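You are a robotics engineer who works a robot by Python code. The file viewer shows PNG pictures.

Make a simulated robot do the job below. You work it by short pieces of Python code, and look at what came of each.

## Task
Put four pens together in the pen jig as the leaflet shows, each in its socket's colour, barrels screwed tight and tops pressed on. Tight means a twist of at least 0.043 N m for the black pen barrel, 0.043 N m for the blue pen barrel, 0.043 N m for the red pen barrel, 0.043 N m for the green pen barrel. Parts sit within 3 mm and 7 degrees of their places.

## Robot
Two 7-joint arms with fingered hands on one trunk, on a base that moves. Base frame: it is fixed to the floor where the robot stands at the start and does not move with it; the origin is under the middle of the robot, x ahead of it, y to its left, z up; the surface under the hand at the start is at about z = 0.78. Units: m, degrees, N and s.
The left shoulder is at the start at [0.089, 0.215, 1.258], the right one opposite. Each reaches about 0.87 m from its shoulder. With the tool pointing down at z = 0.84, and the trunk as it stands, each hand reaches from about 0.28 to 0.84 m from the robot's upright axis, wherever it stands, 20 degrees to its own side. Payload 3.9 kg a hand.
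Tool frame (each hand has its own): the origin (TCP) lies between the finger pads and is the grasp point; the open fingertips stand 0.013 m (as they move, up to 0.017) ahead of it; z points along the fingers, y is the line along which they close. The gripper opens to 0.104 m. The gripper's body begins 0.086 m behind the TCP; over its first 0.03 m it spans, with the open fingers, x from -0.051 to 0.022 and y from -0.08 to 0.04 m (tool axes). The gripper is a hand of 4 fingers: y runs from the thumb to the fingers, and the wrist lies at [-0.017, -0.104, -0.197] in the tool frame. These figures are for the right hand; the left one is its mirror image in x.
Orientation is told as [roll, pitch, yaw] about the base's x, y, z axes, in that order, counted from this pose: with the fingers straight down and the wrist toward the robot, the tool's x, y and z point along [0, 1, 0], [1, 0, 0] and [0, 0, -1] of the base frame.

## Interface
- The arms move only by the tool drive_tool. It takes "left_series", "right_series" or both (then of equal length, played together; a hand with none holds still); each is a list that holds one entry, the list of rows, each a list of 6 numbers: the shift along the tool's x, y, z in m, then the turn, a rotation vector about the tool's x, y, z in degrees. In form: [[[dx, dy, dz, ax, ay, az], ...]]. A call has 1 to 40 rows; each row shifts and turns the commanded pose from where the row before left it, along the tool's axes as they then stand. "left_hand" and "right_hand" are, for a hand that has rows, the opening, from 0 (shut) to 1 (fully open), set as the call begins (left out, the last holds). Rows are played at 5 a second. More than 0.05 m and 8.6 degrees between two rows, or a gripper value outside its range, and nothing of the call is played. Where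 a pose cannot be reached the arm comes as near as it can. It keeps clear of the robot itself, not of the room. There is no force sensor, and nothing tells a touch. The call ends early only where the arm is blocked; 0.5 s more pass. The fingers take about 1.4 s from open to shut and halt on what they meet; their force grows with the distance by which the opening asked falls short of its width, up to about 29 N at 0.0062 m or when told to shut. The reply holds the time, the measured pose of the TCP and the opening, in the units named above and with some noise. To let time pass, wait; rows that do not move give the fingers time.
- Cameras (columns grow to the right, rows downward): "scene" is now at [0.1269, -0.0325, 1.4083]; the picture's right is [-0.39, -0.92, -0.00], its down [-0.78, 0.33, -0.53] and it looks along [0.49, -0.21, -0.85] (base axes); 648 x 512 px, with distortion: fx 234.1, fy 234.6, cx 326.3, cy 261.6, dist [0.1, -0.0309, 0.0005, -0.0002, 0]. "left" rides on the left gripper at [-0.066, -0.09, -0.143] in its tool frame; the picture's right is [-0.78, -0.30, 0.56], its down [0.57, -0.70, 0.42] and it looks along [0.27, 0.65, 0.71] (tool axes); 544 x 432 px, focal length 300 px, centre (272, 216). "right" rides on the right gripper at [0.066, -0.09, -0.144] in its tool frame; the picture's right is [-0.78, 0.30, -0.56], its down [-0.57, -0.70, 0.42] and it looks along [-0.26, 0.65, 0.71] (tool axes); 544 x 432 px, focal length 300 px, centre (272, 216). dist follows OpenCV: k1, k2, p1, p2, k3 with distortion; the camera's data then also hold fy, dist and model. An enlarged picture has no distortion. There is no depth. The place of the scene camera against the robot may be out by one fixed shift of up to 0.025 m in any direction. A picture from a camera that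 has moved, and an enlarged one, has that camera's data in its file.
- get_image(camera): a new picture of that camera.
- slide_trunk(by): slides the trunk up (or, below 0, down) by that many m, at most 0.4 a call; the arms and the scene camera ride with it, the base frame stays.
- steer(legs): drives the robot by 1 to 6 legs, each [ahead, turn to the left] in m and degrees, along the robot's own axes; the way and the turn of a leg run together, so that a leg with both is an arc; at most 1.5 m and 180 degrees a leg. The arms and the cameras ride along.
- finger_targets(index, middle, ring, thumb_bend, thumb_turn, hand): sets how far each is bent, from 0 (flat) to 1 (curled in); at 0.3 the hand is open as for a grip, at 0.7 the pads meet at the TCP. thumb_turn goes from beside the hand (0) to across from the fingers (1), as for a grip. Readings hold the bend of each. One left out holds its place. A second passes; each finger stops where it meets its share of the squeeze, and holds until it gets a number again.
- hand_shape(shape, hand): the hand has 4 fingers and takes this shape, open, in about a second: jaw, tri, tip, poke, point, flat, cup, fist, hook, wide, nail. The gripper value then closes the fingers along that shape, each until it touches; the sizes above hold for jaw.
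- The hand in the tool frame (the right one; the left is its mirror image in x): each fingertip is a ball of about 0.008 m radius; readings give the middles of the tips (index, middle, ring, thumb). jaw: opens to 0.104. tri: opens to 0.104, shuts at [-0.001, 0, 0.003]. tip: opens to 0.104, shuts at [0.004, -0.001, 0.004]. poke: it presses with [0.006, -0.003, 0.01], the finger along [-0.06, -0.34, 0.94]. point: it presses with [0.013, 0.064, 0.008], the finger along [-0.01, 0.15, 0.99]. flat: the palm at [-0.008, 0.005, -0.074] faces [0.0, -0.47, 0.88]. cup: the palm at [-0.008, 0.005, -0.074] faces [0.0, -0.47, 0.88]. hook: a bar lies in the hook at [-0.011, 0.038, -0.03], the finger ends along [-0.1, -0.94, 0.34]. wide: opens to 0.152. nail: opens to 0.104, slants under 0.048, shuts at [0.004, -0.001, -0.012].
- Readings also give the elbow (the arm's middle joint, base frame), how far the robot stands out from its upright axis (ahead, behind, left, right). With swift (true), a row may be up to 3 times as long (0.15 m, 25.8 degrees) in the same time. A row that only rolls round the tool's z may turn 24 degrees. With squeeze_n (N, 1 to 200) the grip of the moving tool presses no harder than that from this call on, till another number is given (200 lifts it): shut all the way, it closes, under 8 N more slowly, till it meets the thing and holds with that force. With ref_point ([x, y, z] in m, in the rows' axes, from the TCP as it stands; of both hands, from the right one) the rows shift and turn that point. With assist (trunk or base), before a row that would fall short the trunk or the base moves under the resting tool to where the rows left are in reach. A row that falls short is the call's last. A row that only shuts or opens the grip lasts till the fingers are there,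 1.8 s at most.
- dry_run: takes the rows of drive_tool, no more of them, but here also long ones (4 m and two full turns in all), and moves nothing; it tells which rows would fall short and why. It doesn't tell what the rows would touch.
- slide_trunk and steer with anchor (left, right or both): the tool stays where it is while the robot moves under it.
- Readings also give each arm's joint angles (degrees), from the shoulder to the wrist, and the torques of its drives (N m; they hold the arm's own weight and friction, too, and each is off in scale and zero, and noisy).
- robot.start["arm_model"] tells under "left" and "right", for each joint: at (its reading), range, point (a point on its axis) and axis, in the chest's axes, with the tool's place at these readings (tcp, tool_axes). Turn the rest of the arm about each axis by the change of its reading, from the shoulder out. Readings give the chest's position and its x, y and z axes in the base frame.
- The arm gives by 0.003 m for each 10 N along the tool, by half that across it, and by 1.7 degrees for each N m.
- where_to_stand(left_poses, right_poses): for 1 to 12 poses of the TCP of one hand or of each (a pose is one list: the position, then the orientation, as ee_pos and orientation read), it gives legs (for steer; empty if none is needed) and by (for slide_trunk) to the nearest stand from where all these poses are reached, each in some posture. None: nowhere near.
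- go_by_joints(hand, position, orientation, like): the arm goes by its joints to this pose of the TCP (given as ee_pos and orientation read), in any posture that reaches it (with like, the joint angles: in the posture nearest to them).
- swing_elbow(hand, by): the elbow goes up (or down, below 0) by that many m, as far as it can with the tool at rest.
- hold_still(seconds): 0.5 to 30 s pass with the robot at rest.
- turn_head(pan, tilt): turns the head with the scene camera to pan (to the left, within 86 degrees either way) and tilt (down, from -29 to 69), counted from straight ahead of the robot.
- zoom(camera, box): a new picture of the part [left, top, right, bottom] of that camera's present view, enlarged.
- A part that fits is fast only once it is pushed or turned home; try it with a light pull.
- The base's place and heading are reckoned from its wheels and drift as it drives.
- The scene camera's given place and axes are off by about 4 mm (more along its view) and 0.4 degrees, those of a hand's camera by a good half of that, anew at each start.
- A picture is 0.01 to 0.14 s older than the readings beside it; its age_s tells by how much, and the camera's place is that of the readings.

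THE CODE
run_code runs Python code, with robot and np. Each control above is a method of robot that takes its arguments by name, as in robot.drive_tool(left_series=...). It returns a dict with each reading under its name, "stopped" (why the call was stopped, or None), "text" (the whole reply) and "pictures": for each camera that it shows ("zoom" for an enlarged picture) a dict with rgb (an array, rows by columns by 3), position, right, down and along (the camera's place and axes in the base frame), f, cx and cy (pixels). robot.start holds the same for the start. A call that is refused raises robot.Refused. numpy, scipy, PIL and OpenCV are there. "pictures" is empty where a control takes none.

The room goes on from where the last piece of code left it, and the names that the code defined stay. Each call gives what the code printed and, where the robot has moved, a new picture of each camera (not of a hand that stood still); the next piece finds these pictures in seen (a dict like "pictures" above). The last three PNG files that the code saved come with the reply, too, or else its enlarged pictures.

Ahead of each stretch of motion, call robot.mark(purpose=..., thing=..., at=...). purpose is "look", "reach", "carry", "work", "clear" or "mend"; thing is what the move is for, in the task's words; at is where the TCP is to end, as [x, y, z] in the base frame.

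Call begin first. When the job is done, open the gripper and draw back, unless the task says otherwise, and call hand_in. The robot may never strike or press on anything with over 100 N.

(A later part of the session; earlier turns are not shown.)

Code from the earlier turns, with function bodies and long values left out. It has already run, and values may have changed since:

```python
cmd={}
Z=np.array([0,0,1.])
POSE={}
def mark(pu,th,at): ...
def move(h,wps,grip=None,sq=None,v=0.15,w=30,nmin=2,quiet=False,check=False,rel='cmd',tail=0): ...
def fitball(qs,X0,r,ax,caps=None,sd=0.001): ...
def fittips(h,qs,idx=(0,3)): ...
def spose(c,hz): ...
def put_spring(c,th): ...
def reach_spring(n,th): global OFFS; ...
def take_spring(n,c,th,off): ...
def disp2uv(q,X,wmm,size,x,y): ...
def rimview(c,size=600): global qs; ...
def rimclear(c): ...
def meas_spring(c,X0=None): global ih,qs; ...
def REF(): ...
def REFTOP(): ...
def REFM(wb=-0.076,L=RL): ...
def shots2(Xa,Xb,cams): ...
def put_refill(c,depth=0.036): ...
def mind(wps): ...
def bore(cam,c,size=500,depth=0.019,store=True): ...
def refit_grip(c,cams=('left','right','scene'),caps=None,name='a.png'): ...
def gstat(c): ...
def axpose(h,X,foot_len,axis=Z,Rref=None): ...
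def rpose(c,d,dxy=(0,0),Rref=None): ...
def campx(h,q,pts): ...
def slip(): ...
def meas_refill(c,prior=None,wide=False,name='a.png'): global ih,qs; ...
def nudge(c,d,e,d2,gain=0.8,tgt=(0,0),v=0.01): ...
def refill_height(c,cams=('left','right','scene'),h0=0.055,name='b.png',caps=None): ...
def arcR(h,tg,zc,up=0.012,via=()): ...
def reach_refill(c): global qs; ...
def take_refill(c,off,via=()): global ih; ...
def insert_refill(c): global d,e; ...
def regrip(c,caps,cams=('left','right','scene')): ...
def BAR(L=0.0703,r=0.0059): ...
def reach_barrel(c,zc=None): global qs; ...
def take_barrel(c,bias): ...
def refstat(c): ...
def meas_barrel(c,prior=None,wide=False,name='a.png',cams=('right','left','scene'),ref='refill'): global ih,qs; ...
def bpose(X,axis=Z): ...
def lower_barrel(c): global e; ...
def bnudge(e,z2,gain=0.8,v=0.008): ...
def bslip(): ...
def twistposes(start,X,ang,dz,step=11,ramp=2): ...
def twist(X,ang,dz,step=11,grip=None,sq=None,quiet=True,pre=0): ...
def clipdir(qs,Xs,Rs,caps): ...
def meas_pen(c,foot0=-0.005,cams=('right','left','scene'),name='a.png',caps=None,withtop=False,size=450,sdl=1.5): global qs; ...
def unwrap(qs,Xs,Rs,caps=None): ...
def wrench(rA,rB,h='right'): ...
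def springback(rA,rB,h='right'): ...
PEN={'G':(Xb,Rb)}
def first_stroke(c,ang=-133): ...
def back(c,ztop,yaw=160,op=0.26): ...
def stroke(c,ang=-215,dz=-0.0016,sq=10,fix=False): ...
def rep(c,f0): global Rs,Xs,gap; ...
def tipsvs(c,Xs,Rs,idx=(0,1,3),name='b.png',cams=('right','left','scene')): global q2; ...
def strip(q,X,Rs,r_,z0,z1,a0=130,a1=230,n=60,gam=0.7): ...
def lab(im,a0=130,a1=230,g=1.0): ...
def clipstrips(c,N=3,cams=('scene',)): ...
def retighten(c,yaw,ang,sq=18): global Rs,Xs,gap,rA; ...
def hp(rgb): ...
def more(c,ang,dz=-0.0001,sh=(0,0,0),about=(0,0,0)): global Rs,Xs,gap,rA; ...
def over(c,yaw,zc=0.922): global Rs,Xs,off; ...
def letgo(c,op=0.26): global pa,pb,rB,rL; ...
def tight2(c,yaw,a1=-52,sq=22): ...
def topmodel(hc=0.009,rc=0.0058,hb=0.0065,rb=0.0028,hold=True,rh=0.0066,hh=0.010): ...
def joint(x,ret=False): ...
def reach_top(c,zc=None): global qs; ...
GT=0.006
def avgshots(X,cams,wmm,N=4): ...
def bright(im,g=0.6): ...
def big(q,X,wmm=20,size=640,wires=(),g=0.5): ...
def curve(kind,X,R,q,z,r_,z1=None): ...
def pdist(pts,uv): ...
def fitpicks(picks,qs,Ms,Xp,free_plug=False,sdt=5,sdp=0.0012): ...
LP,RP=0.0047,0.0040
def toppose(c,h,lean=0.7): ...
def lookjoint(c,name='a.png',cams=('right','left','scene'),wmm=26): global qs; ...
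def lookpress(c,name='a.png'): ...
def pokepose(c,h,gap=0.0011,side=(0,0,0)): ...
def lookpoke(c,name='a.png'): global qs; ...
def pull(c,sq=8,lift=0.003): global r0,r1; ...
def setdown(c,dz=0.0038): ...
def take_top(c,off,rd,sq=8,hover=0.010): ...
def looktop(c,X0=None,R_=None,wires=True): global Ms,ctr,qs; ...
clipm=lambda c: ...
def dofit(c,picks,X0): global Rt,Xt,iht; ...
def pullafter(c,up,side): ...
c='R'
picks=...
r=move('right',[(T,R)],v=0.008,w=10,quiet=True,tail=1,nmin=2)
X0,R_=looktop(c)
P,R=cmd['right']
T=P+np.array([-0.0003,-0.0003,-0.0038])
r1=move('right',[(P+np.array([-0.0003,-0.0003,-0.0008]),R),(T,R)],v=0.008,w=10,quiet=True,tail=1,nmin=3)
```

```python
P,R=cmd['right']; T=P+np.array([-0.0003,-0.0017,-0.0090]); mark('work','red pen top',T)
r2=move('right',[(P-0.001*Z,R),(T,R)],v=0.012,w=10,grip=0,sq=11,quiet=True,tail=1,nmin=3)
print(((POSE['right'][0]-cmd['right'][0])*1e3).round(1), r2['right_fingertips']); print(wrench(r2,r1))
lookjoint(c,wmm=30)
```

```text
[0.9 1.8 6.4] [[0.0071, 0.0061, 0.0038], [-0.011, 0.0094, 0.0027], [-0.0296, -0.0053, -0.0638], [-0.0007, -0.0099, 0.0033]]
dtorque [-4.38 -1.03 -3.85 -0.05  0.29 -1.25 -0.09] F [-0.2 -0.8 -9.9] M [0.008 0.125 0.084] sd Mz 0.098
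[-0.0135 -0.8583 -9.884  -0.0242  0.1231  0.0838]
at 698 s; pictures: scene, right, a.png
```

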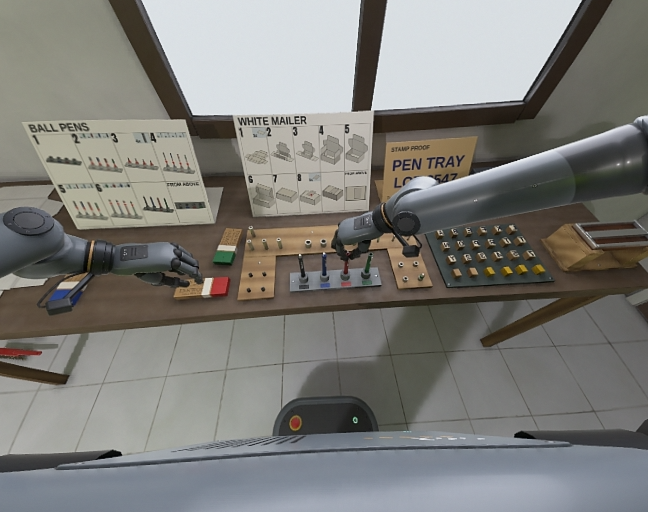

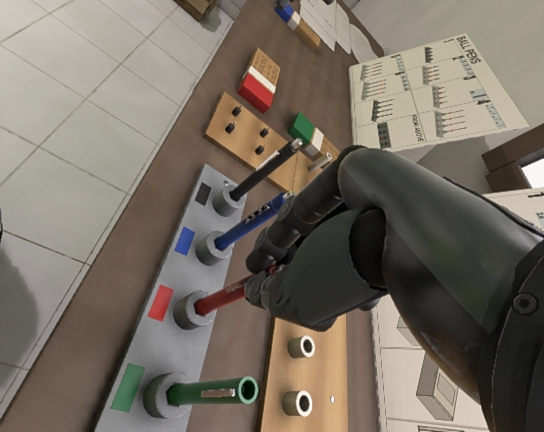

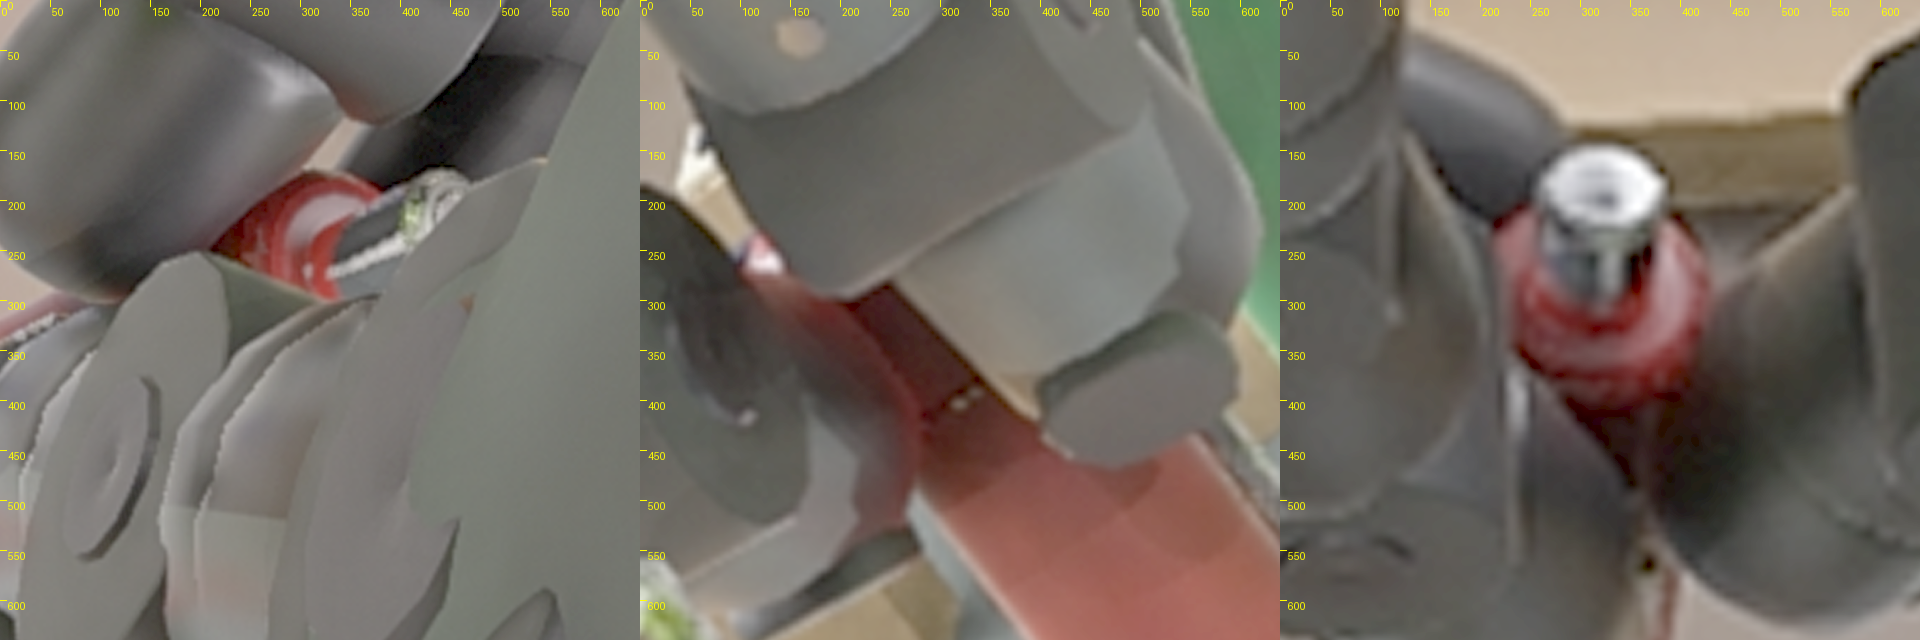

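```python
print(pullafter(c,0.0098,np.array([0.0003,0.0013,0])))
```

```text
[[0.0071, 0.0061, 0.0038], [-0.0109, 0.0085, 0.004], [-0.0296, -0.0053, -0.0638], [-0.0007, -0.0099, 0.0033]] [ 0.5 -0.7  0.7]
R barrel top rel socket [-0.47  0.1  86.11] lean [-0.4 -0. ] grip top z 23.57 gap 0.54 hex yaw -3.8 clip (np.float32(21.073357), np.float64(180.0)) [0.56, 0.53, 0.63] [0.43, 0.61, 0.62]
(array([ 0.3793, -0.1849,  0.8971]), array([[ 1.    , -0.    , -0.0073],
       [-0.    ,  1.    , -0.0006],
       [ 0.0073,  0.0006,  1.    ]]), np.float64(0.0005399373669964756))
at 699 s; pictures: scene, right, b.png, a.png
```

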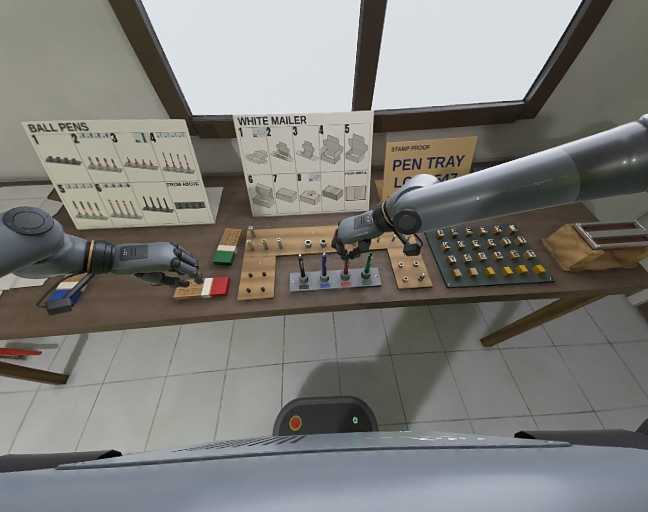

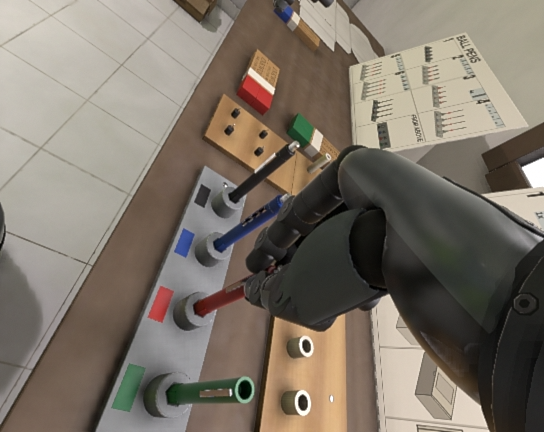

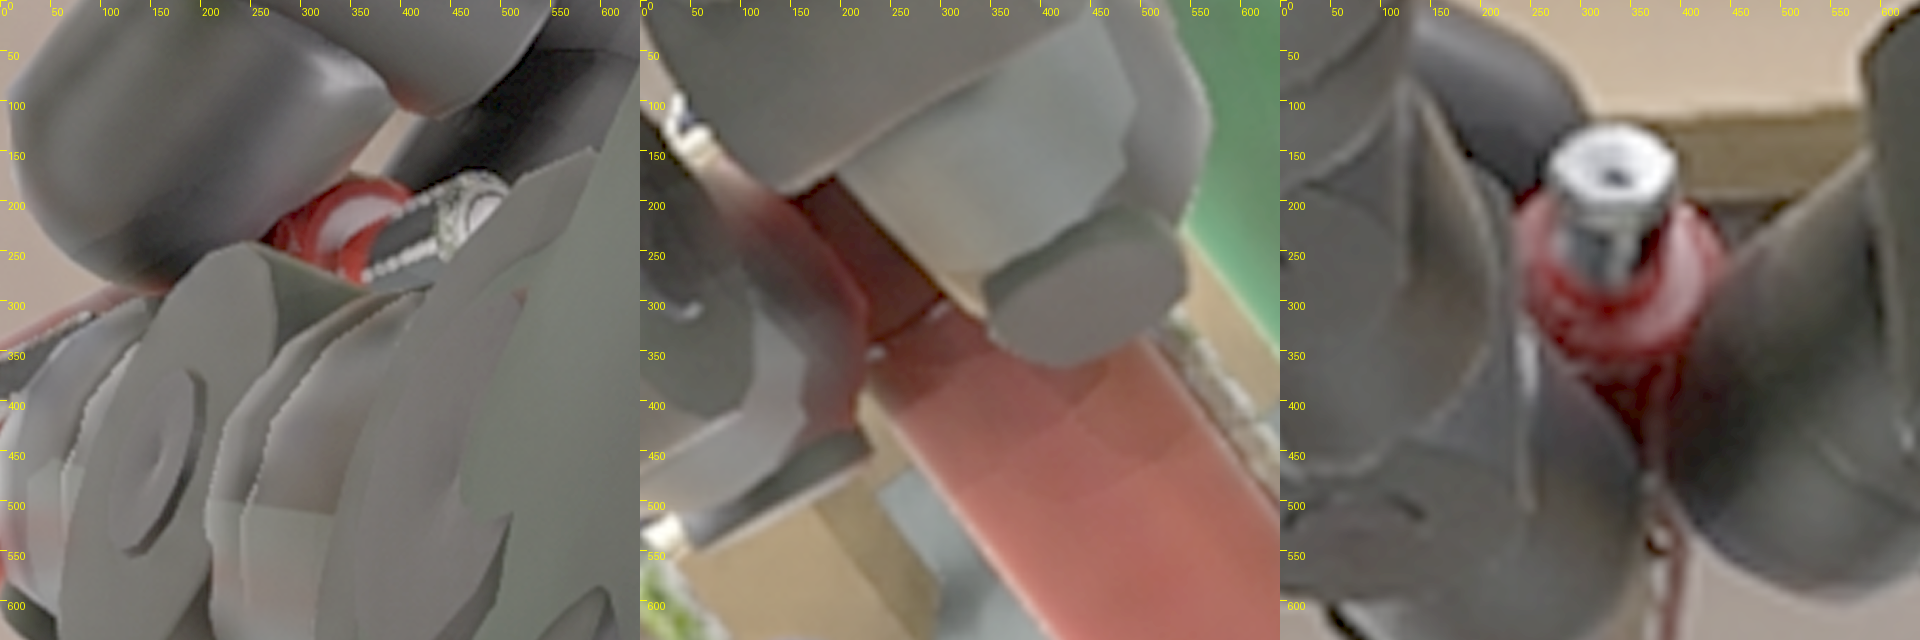

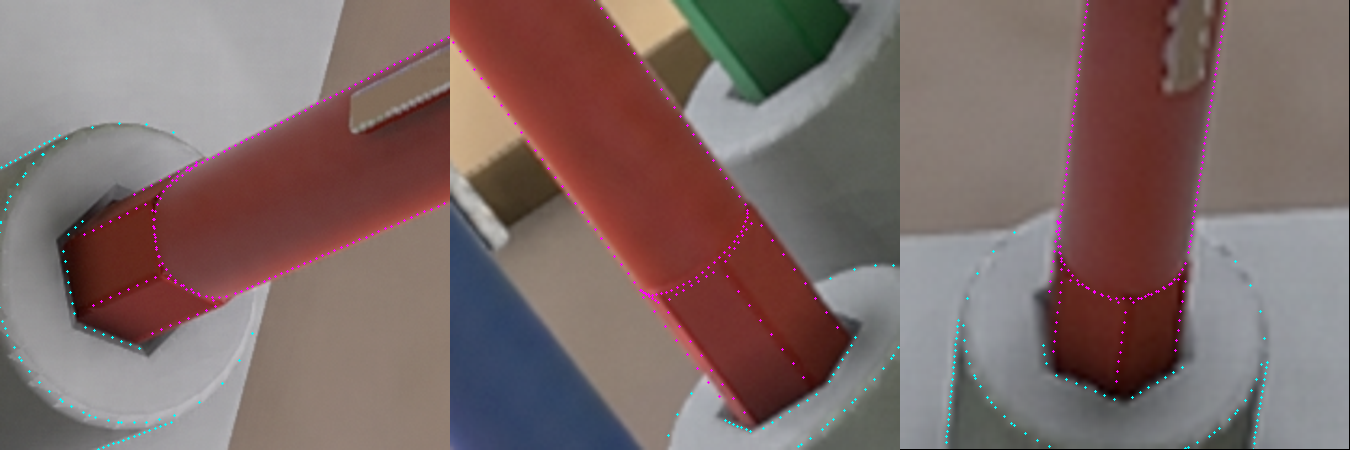

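```python
setdown('R',dz=0.0036)
print(meas_pen('R',foot0=-0.008,withtop=True,name=None))
lookjoint('R','b.png',wmm=30)
```

```text
R barrel top rel socket [-0.23  0.41 84.09] lean [-0.1  0.4] grip top z 22.27 gap -0.18 hex yaw -5.7 clip (np.float32(21.374578), np.float64(184.0)) [0.55, 0.54, 0.65] [0.4, 0.61, 0.63]
(array([ 0.3796, -0.1845,  0.8951]), array([[ 1.    ,  0.    , -0.0012],
       [ 0.    ,  1.    ,  0.0068],
       [ 0.0012, -0.0068,  1.    ]]), np.float64(-0.0001821507291161744))
at 701 s; pictures: scene, right, b.png
```

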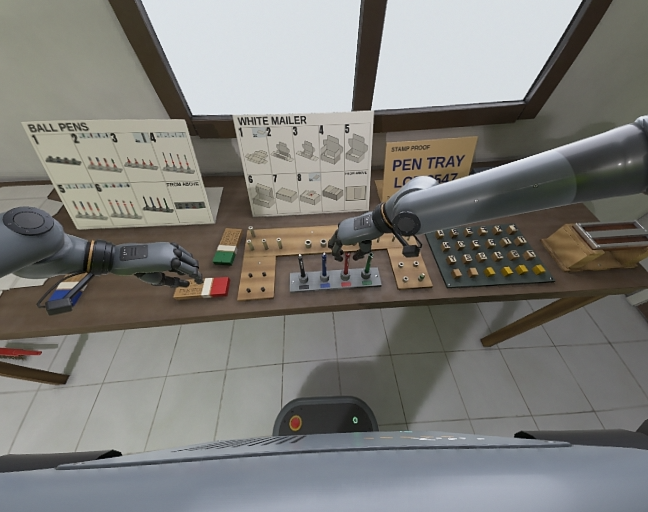

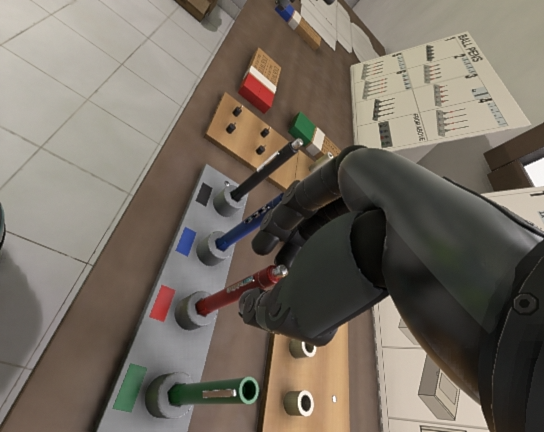

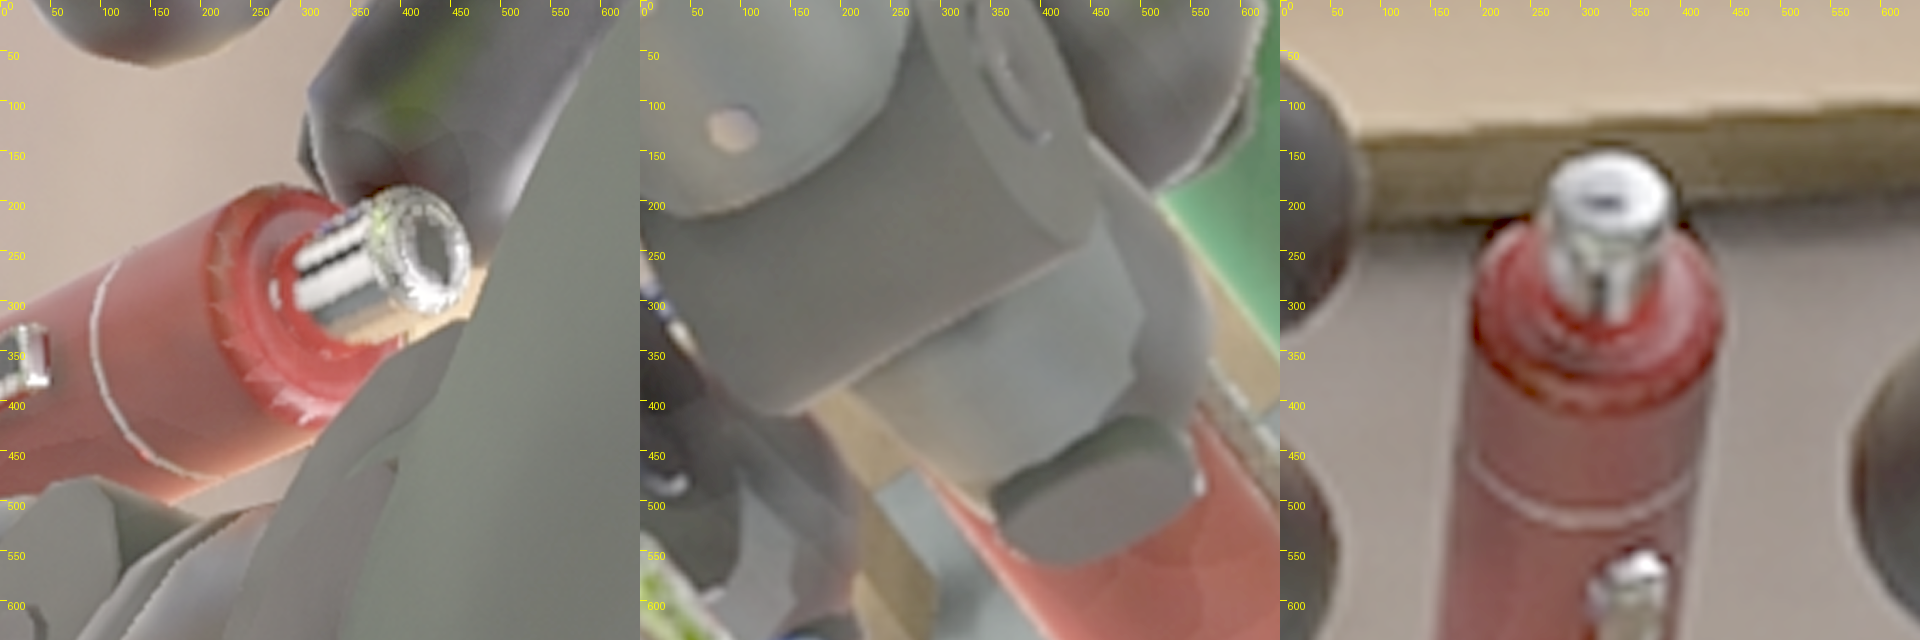

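```python
PEN['R']=(np.array([0.3796,-0.1845,0.8951]),np.eye(3))
off,rd=reach_top('G',zc=0.940)
```

```text
[77.9, 88.0, -118.5, 117.7, 99.7, -7.6, -24.2] [-0.0001, -0.5089, 1.2896]
[(array([-0.1, -0.5]), np.float64(0.49)), (array([-0.5, -0.7]), np.float64(0.46)), (array([0.5, 0. ]), np.float64(0.51))]
 tip 0 seen in tool [ 8.7 18.5  5. ] read [ 7.9 19.6  3.7] 48.4
 tip 1 seen in tool [-10.8  18.5   4.2] read [-10.5  19.8   4.2] 29.1
 tip 3 seen in tool [  0.4 -21.    3.8] read [  0.  -20.6   3.5] 40.2
hand offset seen (base mm) [-1.  -0.3 -0.5] read [-0.8  0.4 -0.2]
at 705 s; pictures: scene, right, b.png
```

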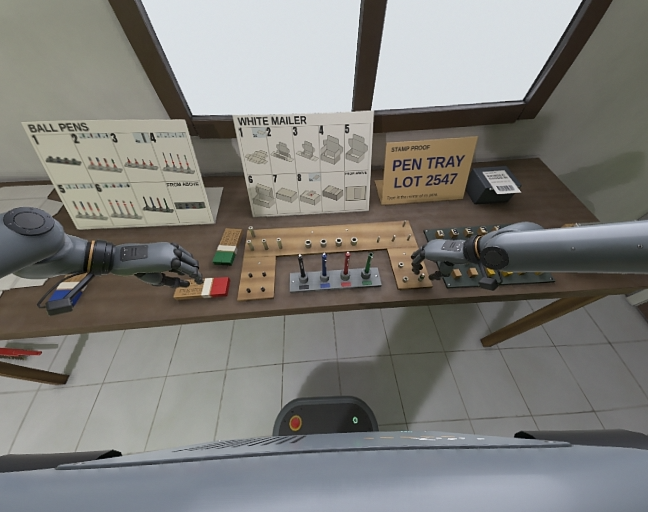

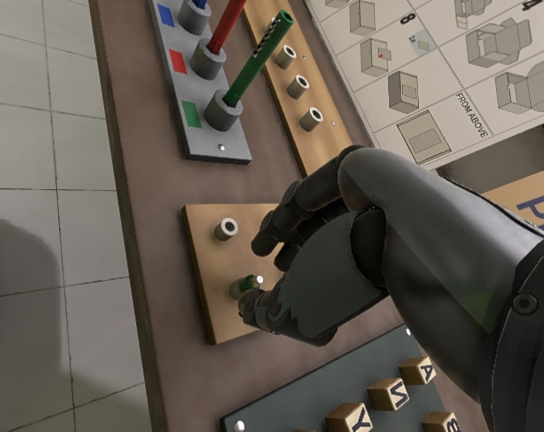

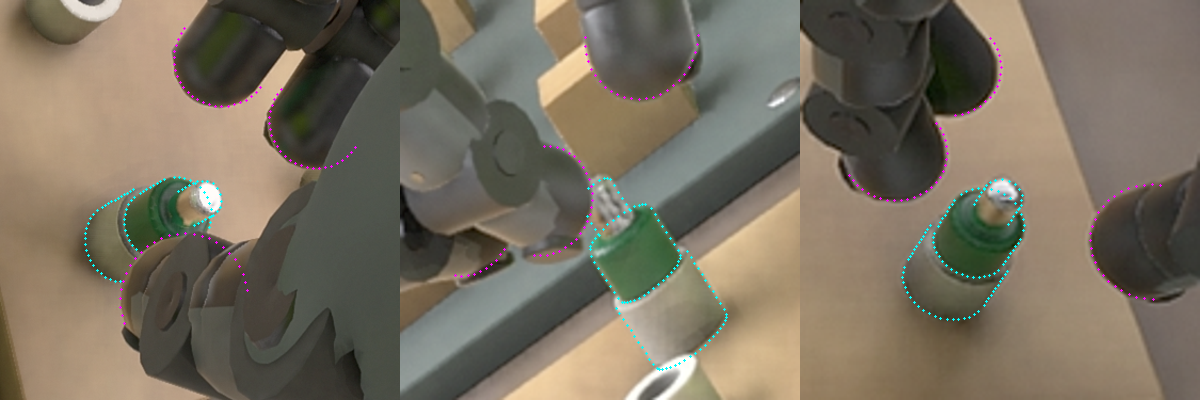

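```python
c='G'
PEN[c]=meas_pen(c,foot0=-0.008,cams=('left','scene'),name=None)[:2]
take_top(c,off,rd)
P,R=cmd['right']; Pm=P+0.8*(POSE['right'][0]-P); X0=Pm+R@np.array([-0.0025,0.0003,0.0035])-GT*Z; X0,R_=looktop(c,X0,np.eye(3))
```

```text
G barrel top rel socket [ 0.99 -0.04 84.35] lean [ 0.9 -0.1] grip top z 22.27 gap 0.08 hex yaw -2.0 clip (np.float32(26.371998), np.float64(184.0)) [0.56, 0.67] [0.47, 0.65]
[[0.007, 0.0078, 0.004], [-0.0108, 0.008, 0.0039], [-0.0299, -0.0069, -0.054], [-0.0008, -0.0123, 0.0022]]
 [[0.0067, 0.0073, 0.0047], [-0.0108, 0.008, 0.0039], [-0.0303, -0.0045, -0.064], [0.0003, -0.0115, 0.0034]] [83.3, 74.9, -99.3, 117.4, 117.4, -32.1, -44.7] [ 1.3 -0.4  1.5]
[(array([ 1.3, -0.1]), np.float64(0.67)), (array([-0.4, -0.9]), np.float64(0.59)), (array([ 0.4, -0.2]), np.float64(0.66))]
predicted collar underside rel rim [ 0.46 -0.86 11.19]
at 711 s; pictures: scene, right, a.png
```

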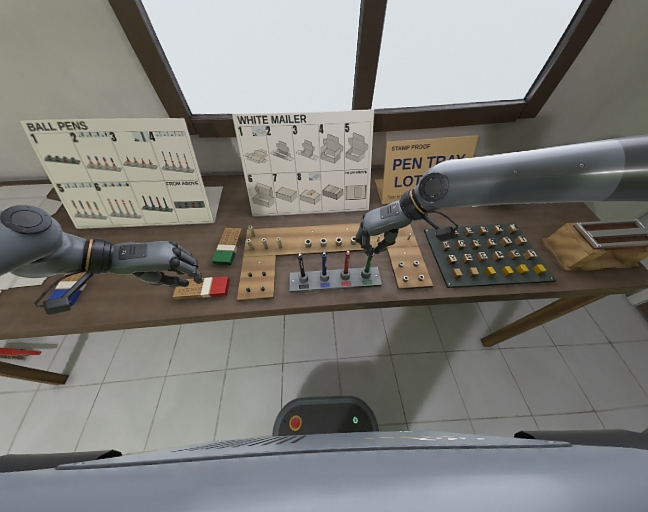

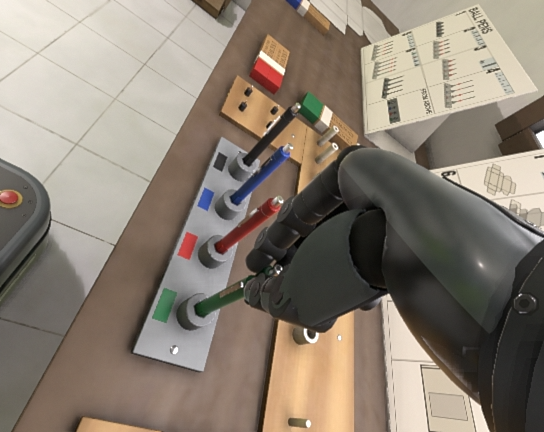

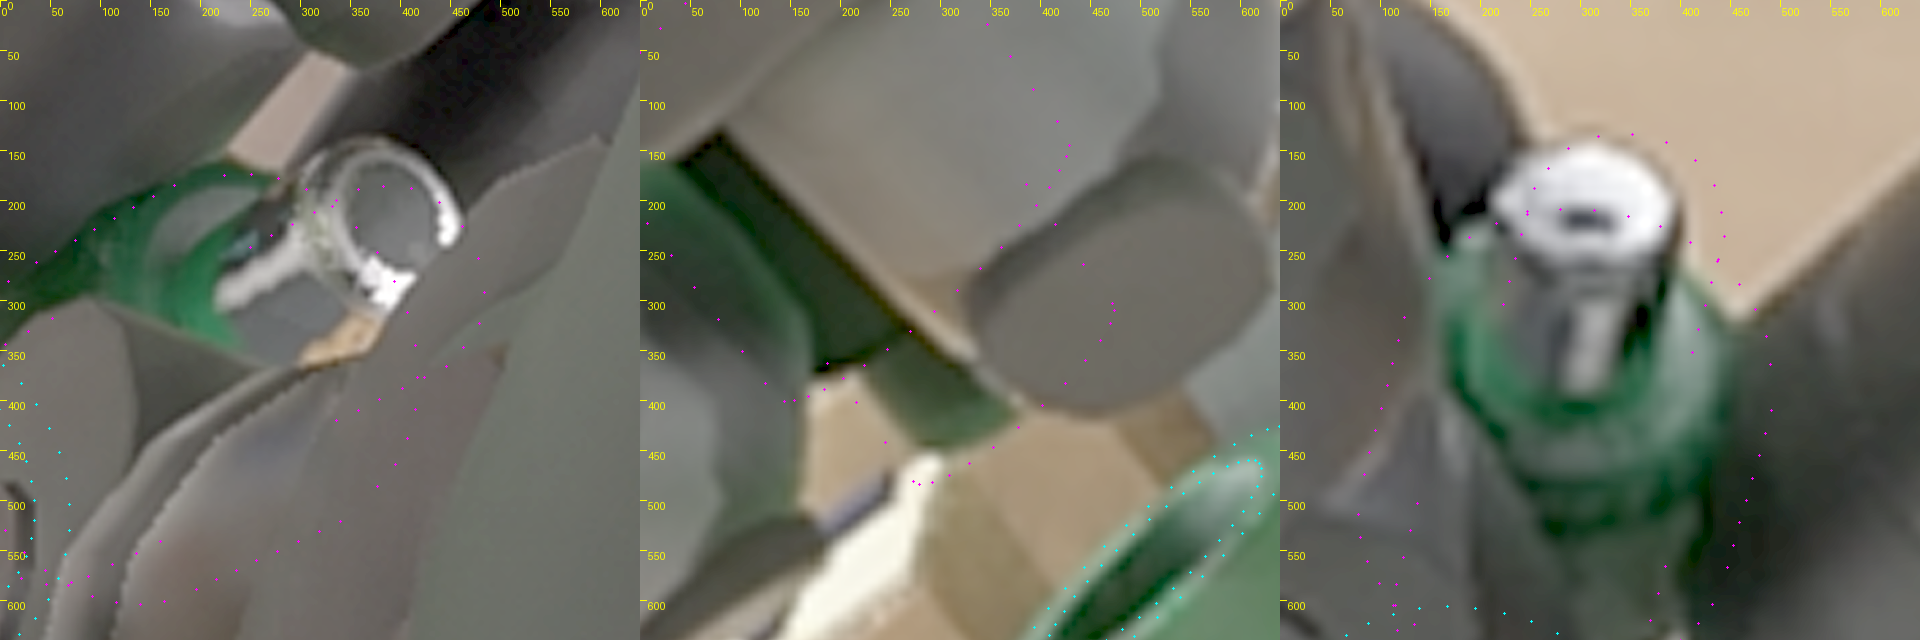

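```python
picks=[(1,'cb',[(177,376),(205,368),(235,353),(265,335)],0.12),
(1,'ps',[(226,373),(250,408),(272,440)],0.12),
(1,'pb',[(297,452),(325,447),(355,432),(378,415)],0.12),
(0,'cf',[(182,166),(215,158),(250,165),(283,181)],0.5),
(0,'bf',[(308,172),(340,145),(385,138),(430,160),(458,205)],0.5),
(2,'bf',[(215,195),(250,160),(305,143),(360,155),(396,195)],0.15),
(2,'cf',[(180,232),(405,277),(436,322)],0.25)]
dofit(c,picks,X0)
```

```text
fit [-0.58  1.01  0.56 -3.45  1.29] sd [0.07 0.18 0.06 1.12 0.5 ] plug sd [0.08 0.36] cost 9.8
plug end rel barrel top [-0.36 -0.49  7.07] lean [1.3 3.4] in hand [-2.6  0.7  7.7]
at 711 s; pictures: a.png
```

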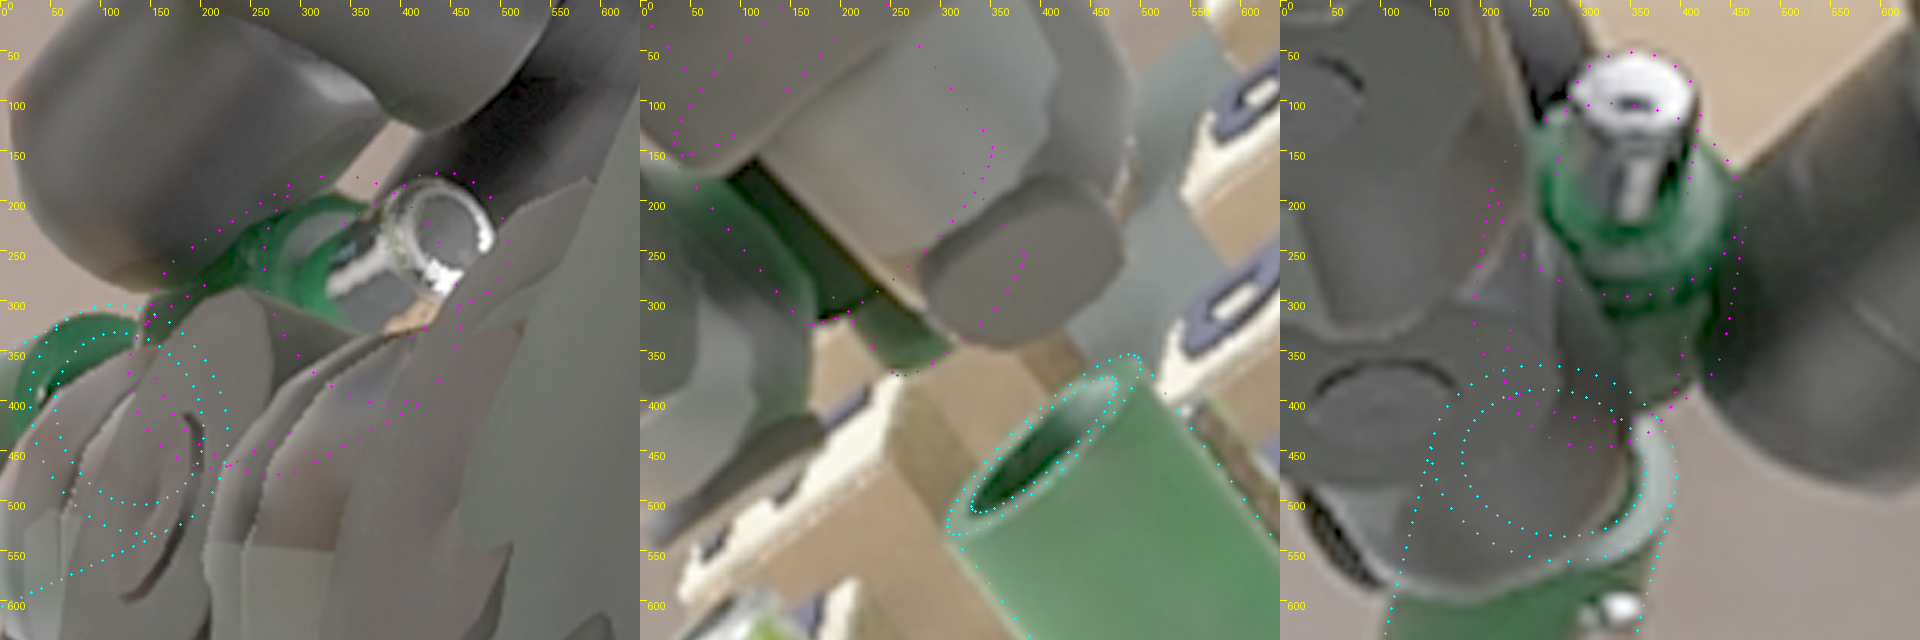

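```python
T=toppose(c,LP+0.0020,0.6); mark('carry','green pen top',T[0])
r=move('right',[toppose(c,0.0095,0.5),T],v=0.02,w=10,quiet=True,tail=1,check=True)
print(((POSE['right'][0]-cmd['right'][0])*1e3).round(1), r['right_fingertips'])
X0,R_=looktop(c)
```

```text
[ 1.5 -0.   0.3] [[0.0067, 0.0073, 0.0047], [-0.0108, 0.008, 0.0039], [-0.0303, -0.0045, -0.064], [0.0003, -0.0115, 0.0034]]
[(array([ 1.1, -0.7]), np.float64(0.69)), (array([-0.3, -0.7]), np.float64(0.61)), (array([ 0.2, -0. ]), np.float64(0.68))]
predicted collar underside rel rim [0.12 0.1  6.7 ]
at 712 s; pictures: scene, right, a.png
```

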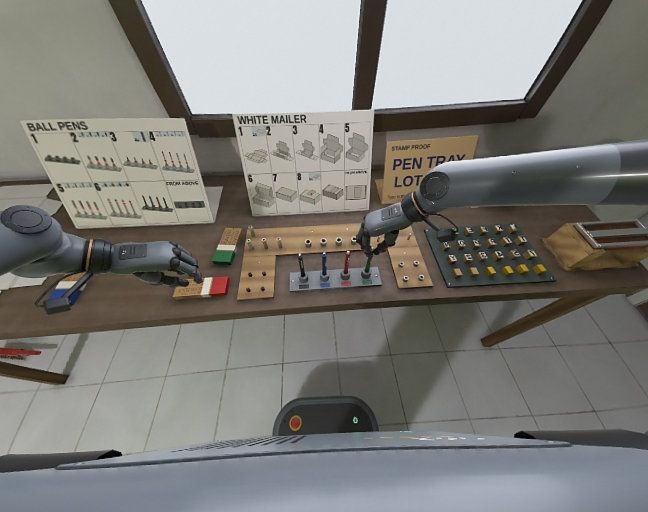

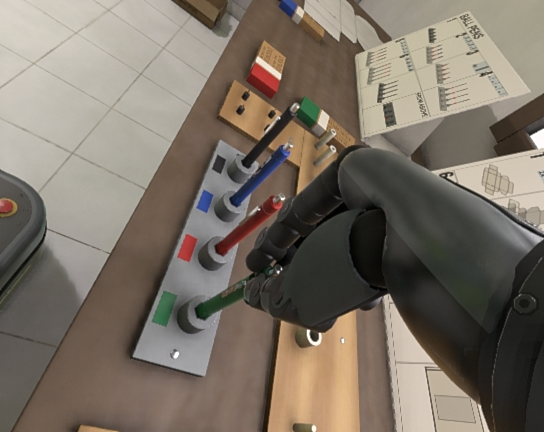

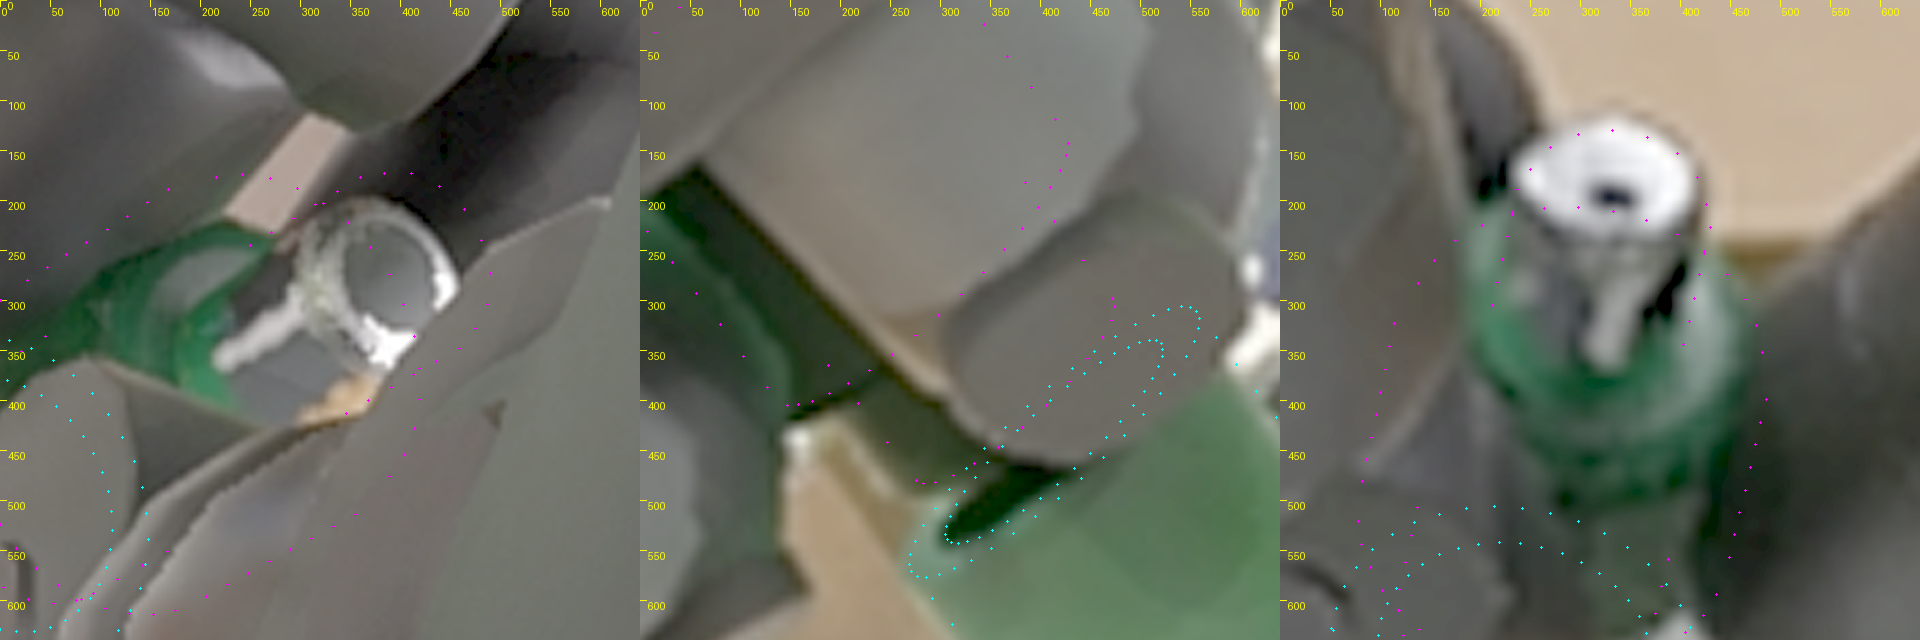

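```python
picks=[(1,'cb',[(152,420),(180,412),(210,397),(240,377)],0.12),
(1,'ps',[(206,421),(230,455),(252,486)],0.12),
(1,'pb',[(274,497),(300,494)],0.15),
(0,'cf',[(182,231),(215,223),(250,228),(278,240)],0.6),
(0,'bf',[(310,227),(335,203),(375,197),(425,222),(455,265)],0.6),
(2,'bf',[(232,170),(270,133),(325,118),(380,132),(415,170)],0.15),
(2,'cf',[(200,205),(425,250),(455,295)],0.25)]
dofit(c,picks,X0)
```

```text
fit [ 0.77 -0.14 -0.25 -2.48  0.95] sd [0.07 0.19 0.07 1.16 0.5 ] plug sd [0.09 0.38] cost 9.1
plug end rel barrel top [ 0.71 -0.5   1.76] lean [0.9 2.5] in hand [-3.4  0.6  8. ]
at 712 s; pictures: a.png
```

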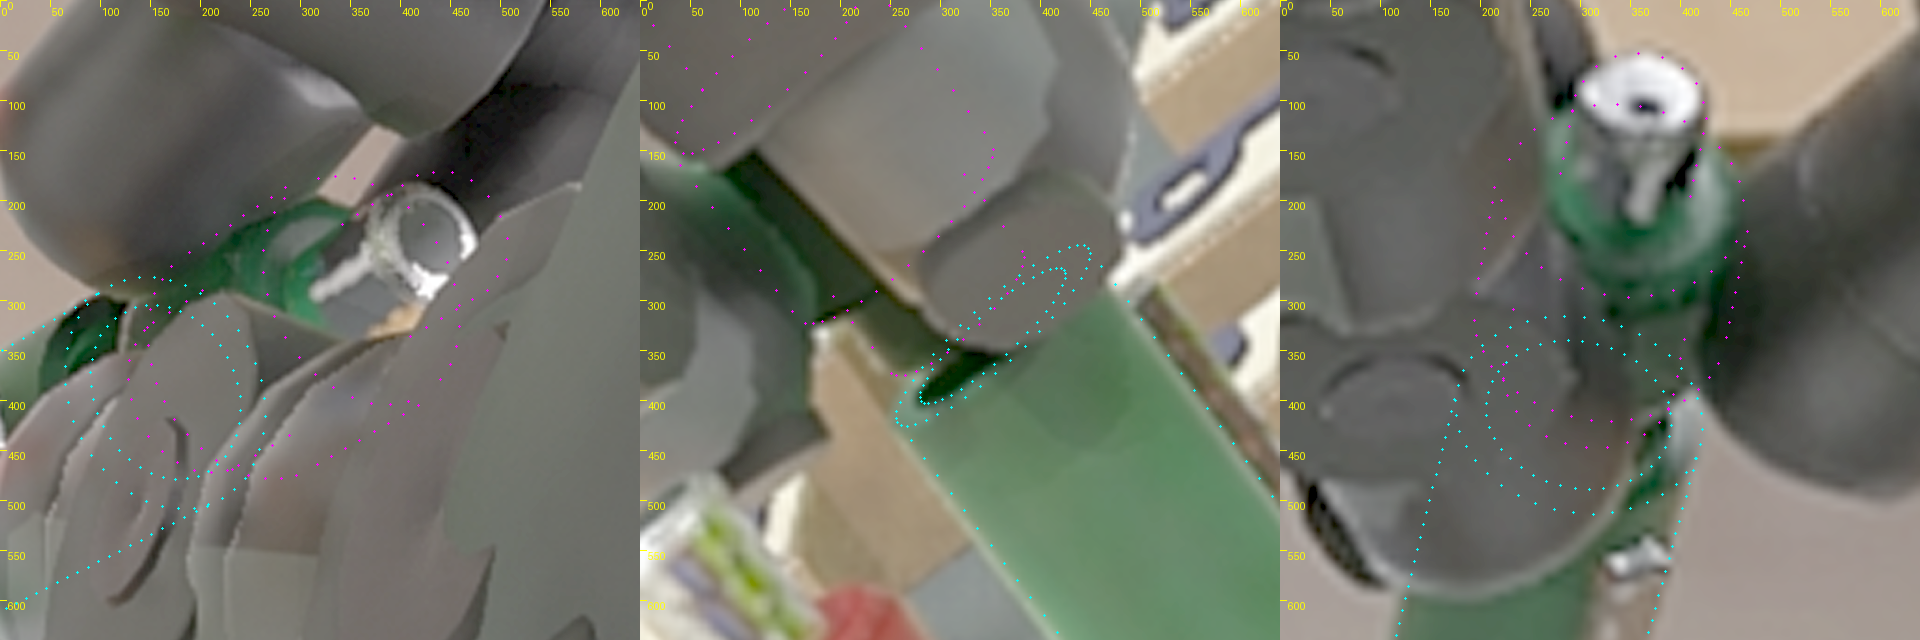

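```python
P,R=cmd['right']; s=np.array([-0.0007,0.0002,0]); T=P+s-0.0045*Z; mark('work','green pen top',T)
r1=move('right',[(P+s-0.0008*Z,R),(T,R)],v=0.006,w=10,quiet=True,tail=1,nmin=3)
print(((POSE['right'][0]-cmd['right'][0])*1e3).round(1), r1['right_fingertips'])
lookjoint(c,wmm=30)
```

```text
[1.8 0.  1.6] [[0.0067, 0.0073, 0.0047], [-0.0108, 0.008, 0.0039], [-0.0303, -0.0045, -0.064], [0.0003, -0.0115, 0.0034]]
at 715 s; pictures: scene, right, a.png
```

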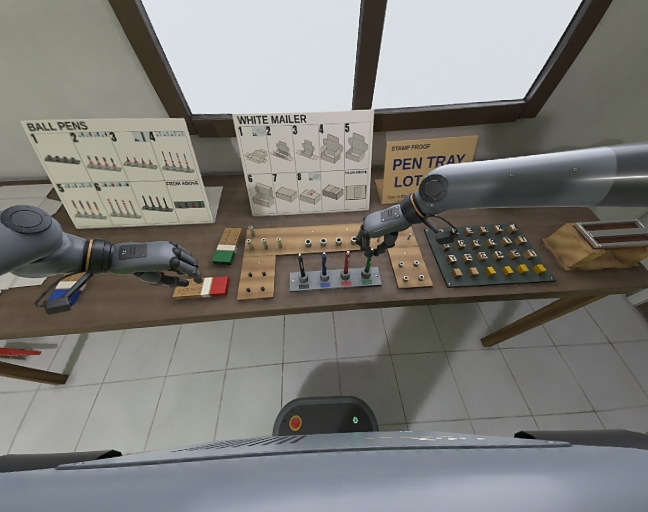

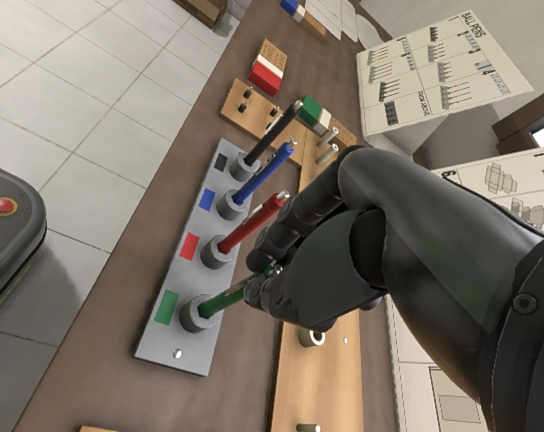

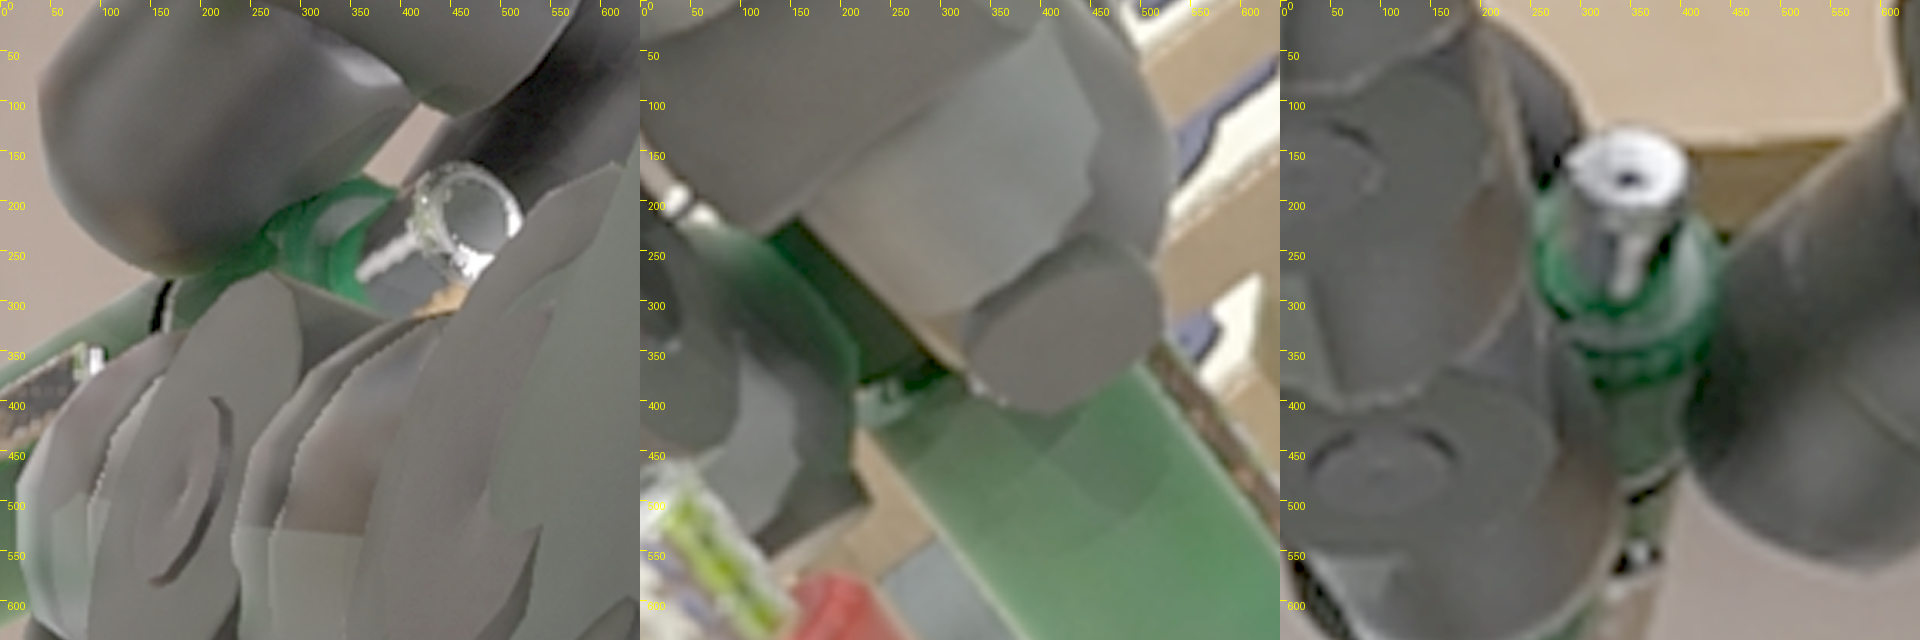

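```python
P,R=cmd['right']; T=P+np.array([-0.0007,-0.0015,-0.0090]); mark('work','green pen top',T)
r2=move('right',[(P-0.001*Z,R),(T,R)],v=0.012,w=10,grip=0,sq=11,quiet=True,tail=1,nmin=3)
print(((POSE['right'][0]-cmd['right'][0])*1e3).round(1), r2['right_fingertips']); print(wrench(r2,r1))
lookjoint(c,wmm=30)
```

```text
[ 2.1 -1.7  6.8] [[0.0071, 0.0062, 0.0033], [-0.0122, 0.0073, 0.0037], [-0.0303, -0.0045, -0.064], [0.0003, -0.0115, 0.0034]]
dtorque [-3.29 -0.03 -3.48  0.26 -0.21 -0.57 -0.06] F [-2.  -0.3 -7.4] M [-0.271 -0.34  -0.293] sd Mz 0.075
[-1.873  -0.8234 -7.402  -0.175  -0.3982 -0.2926]
at 716 s; pictures: scene, right, a.png
```

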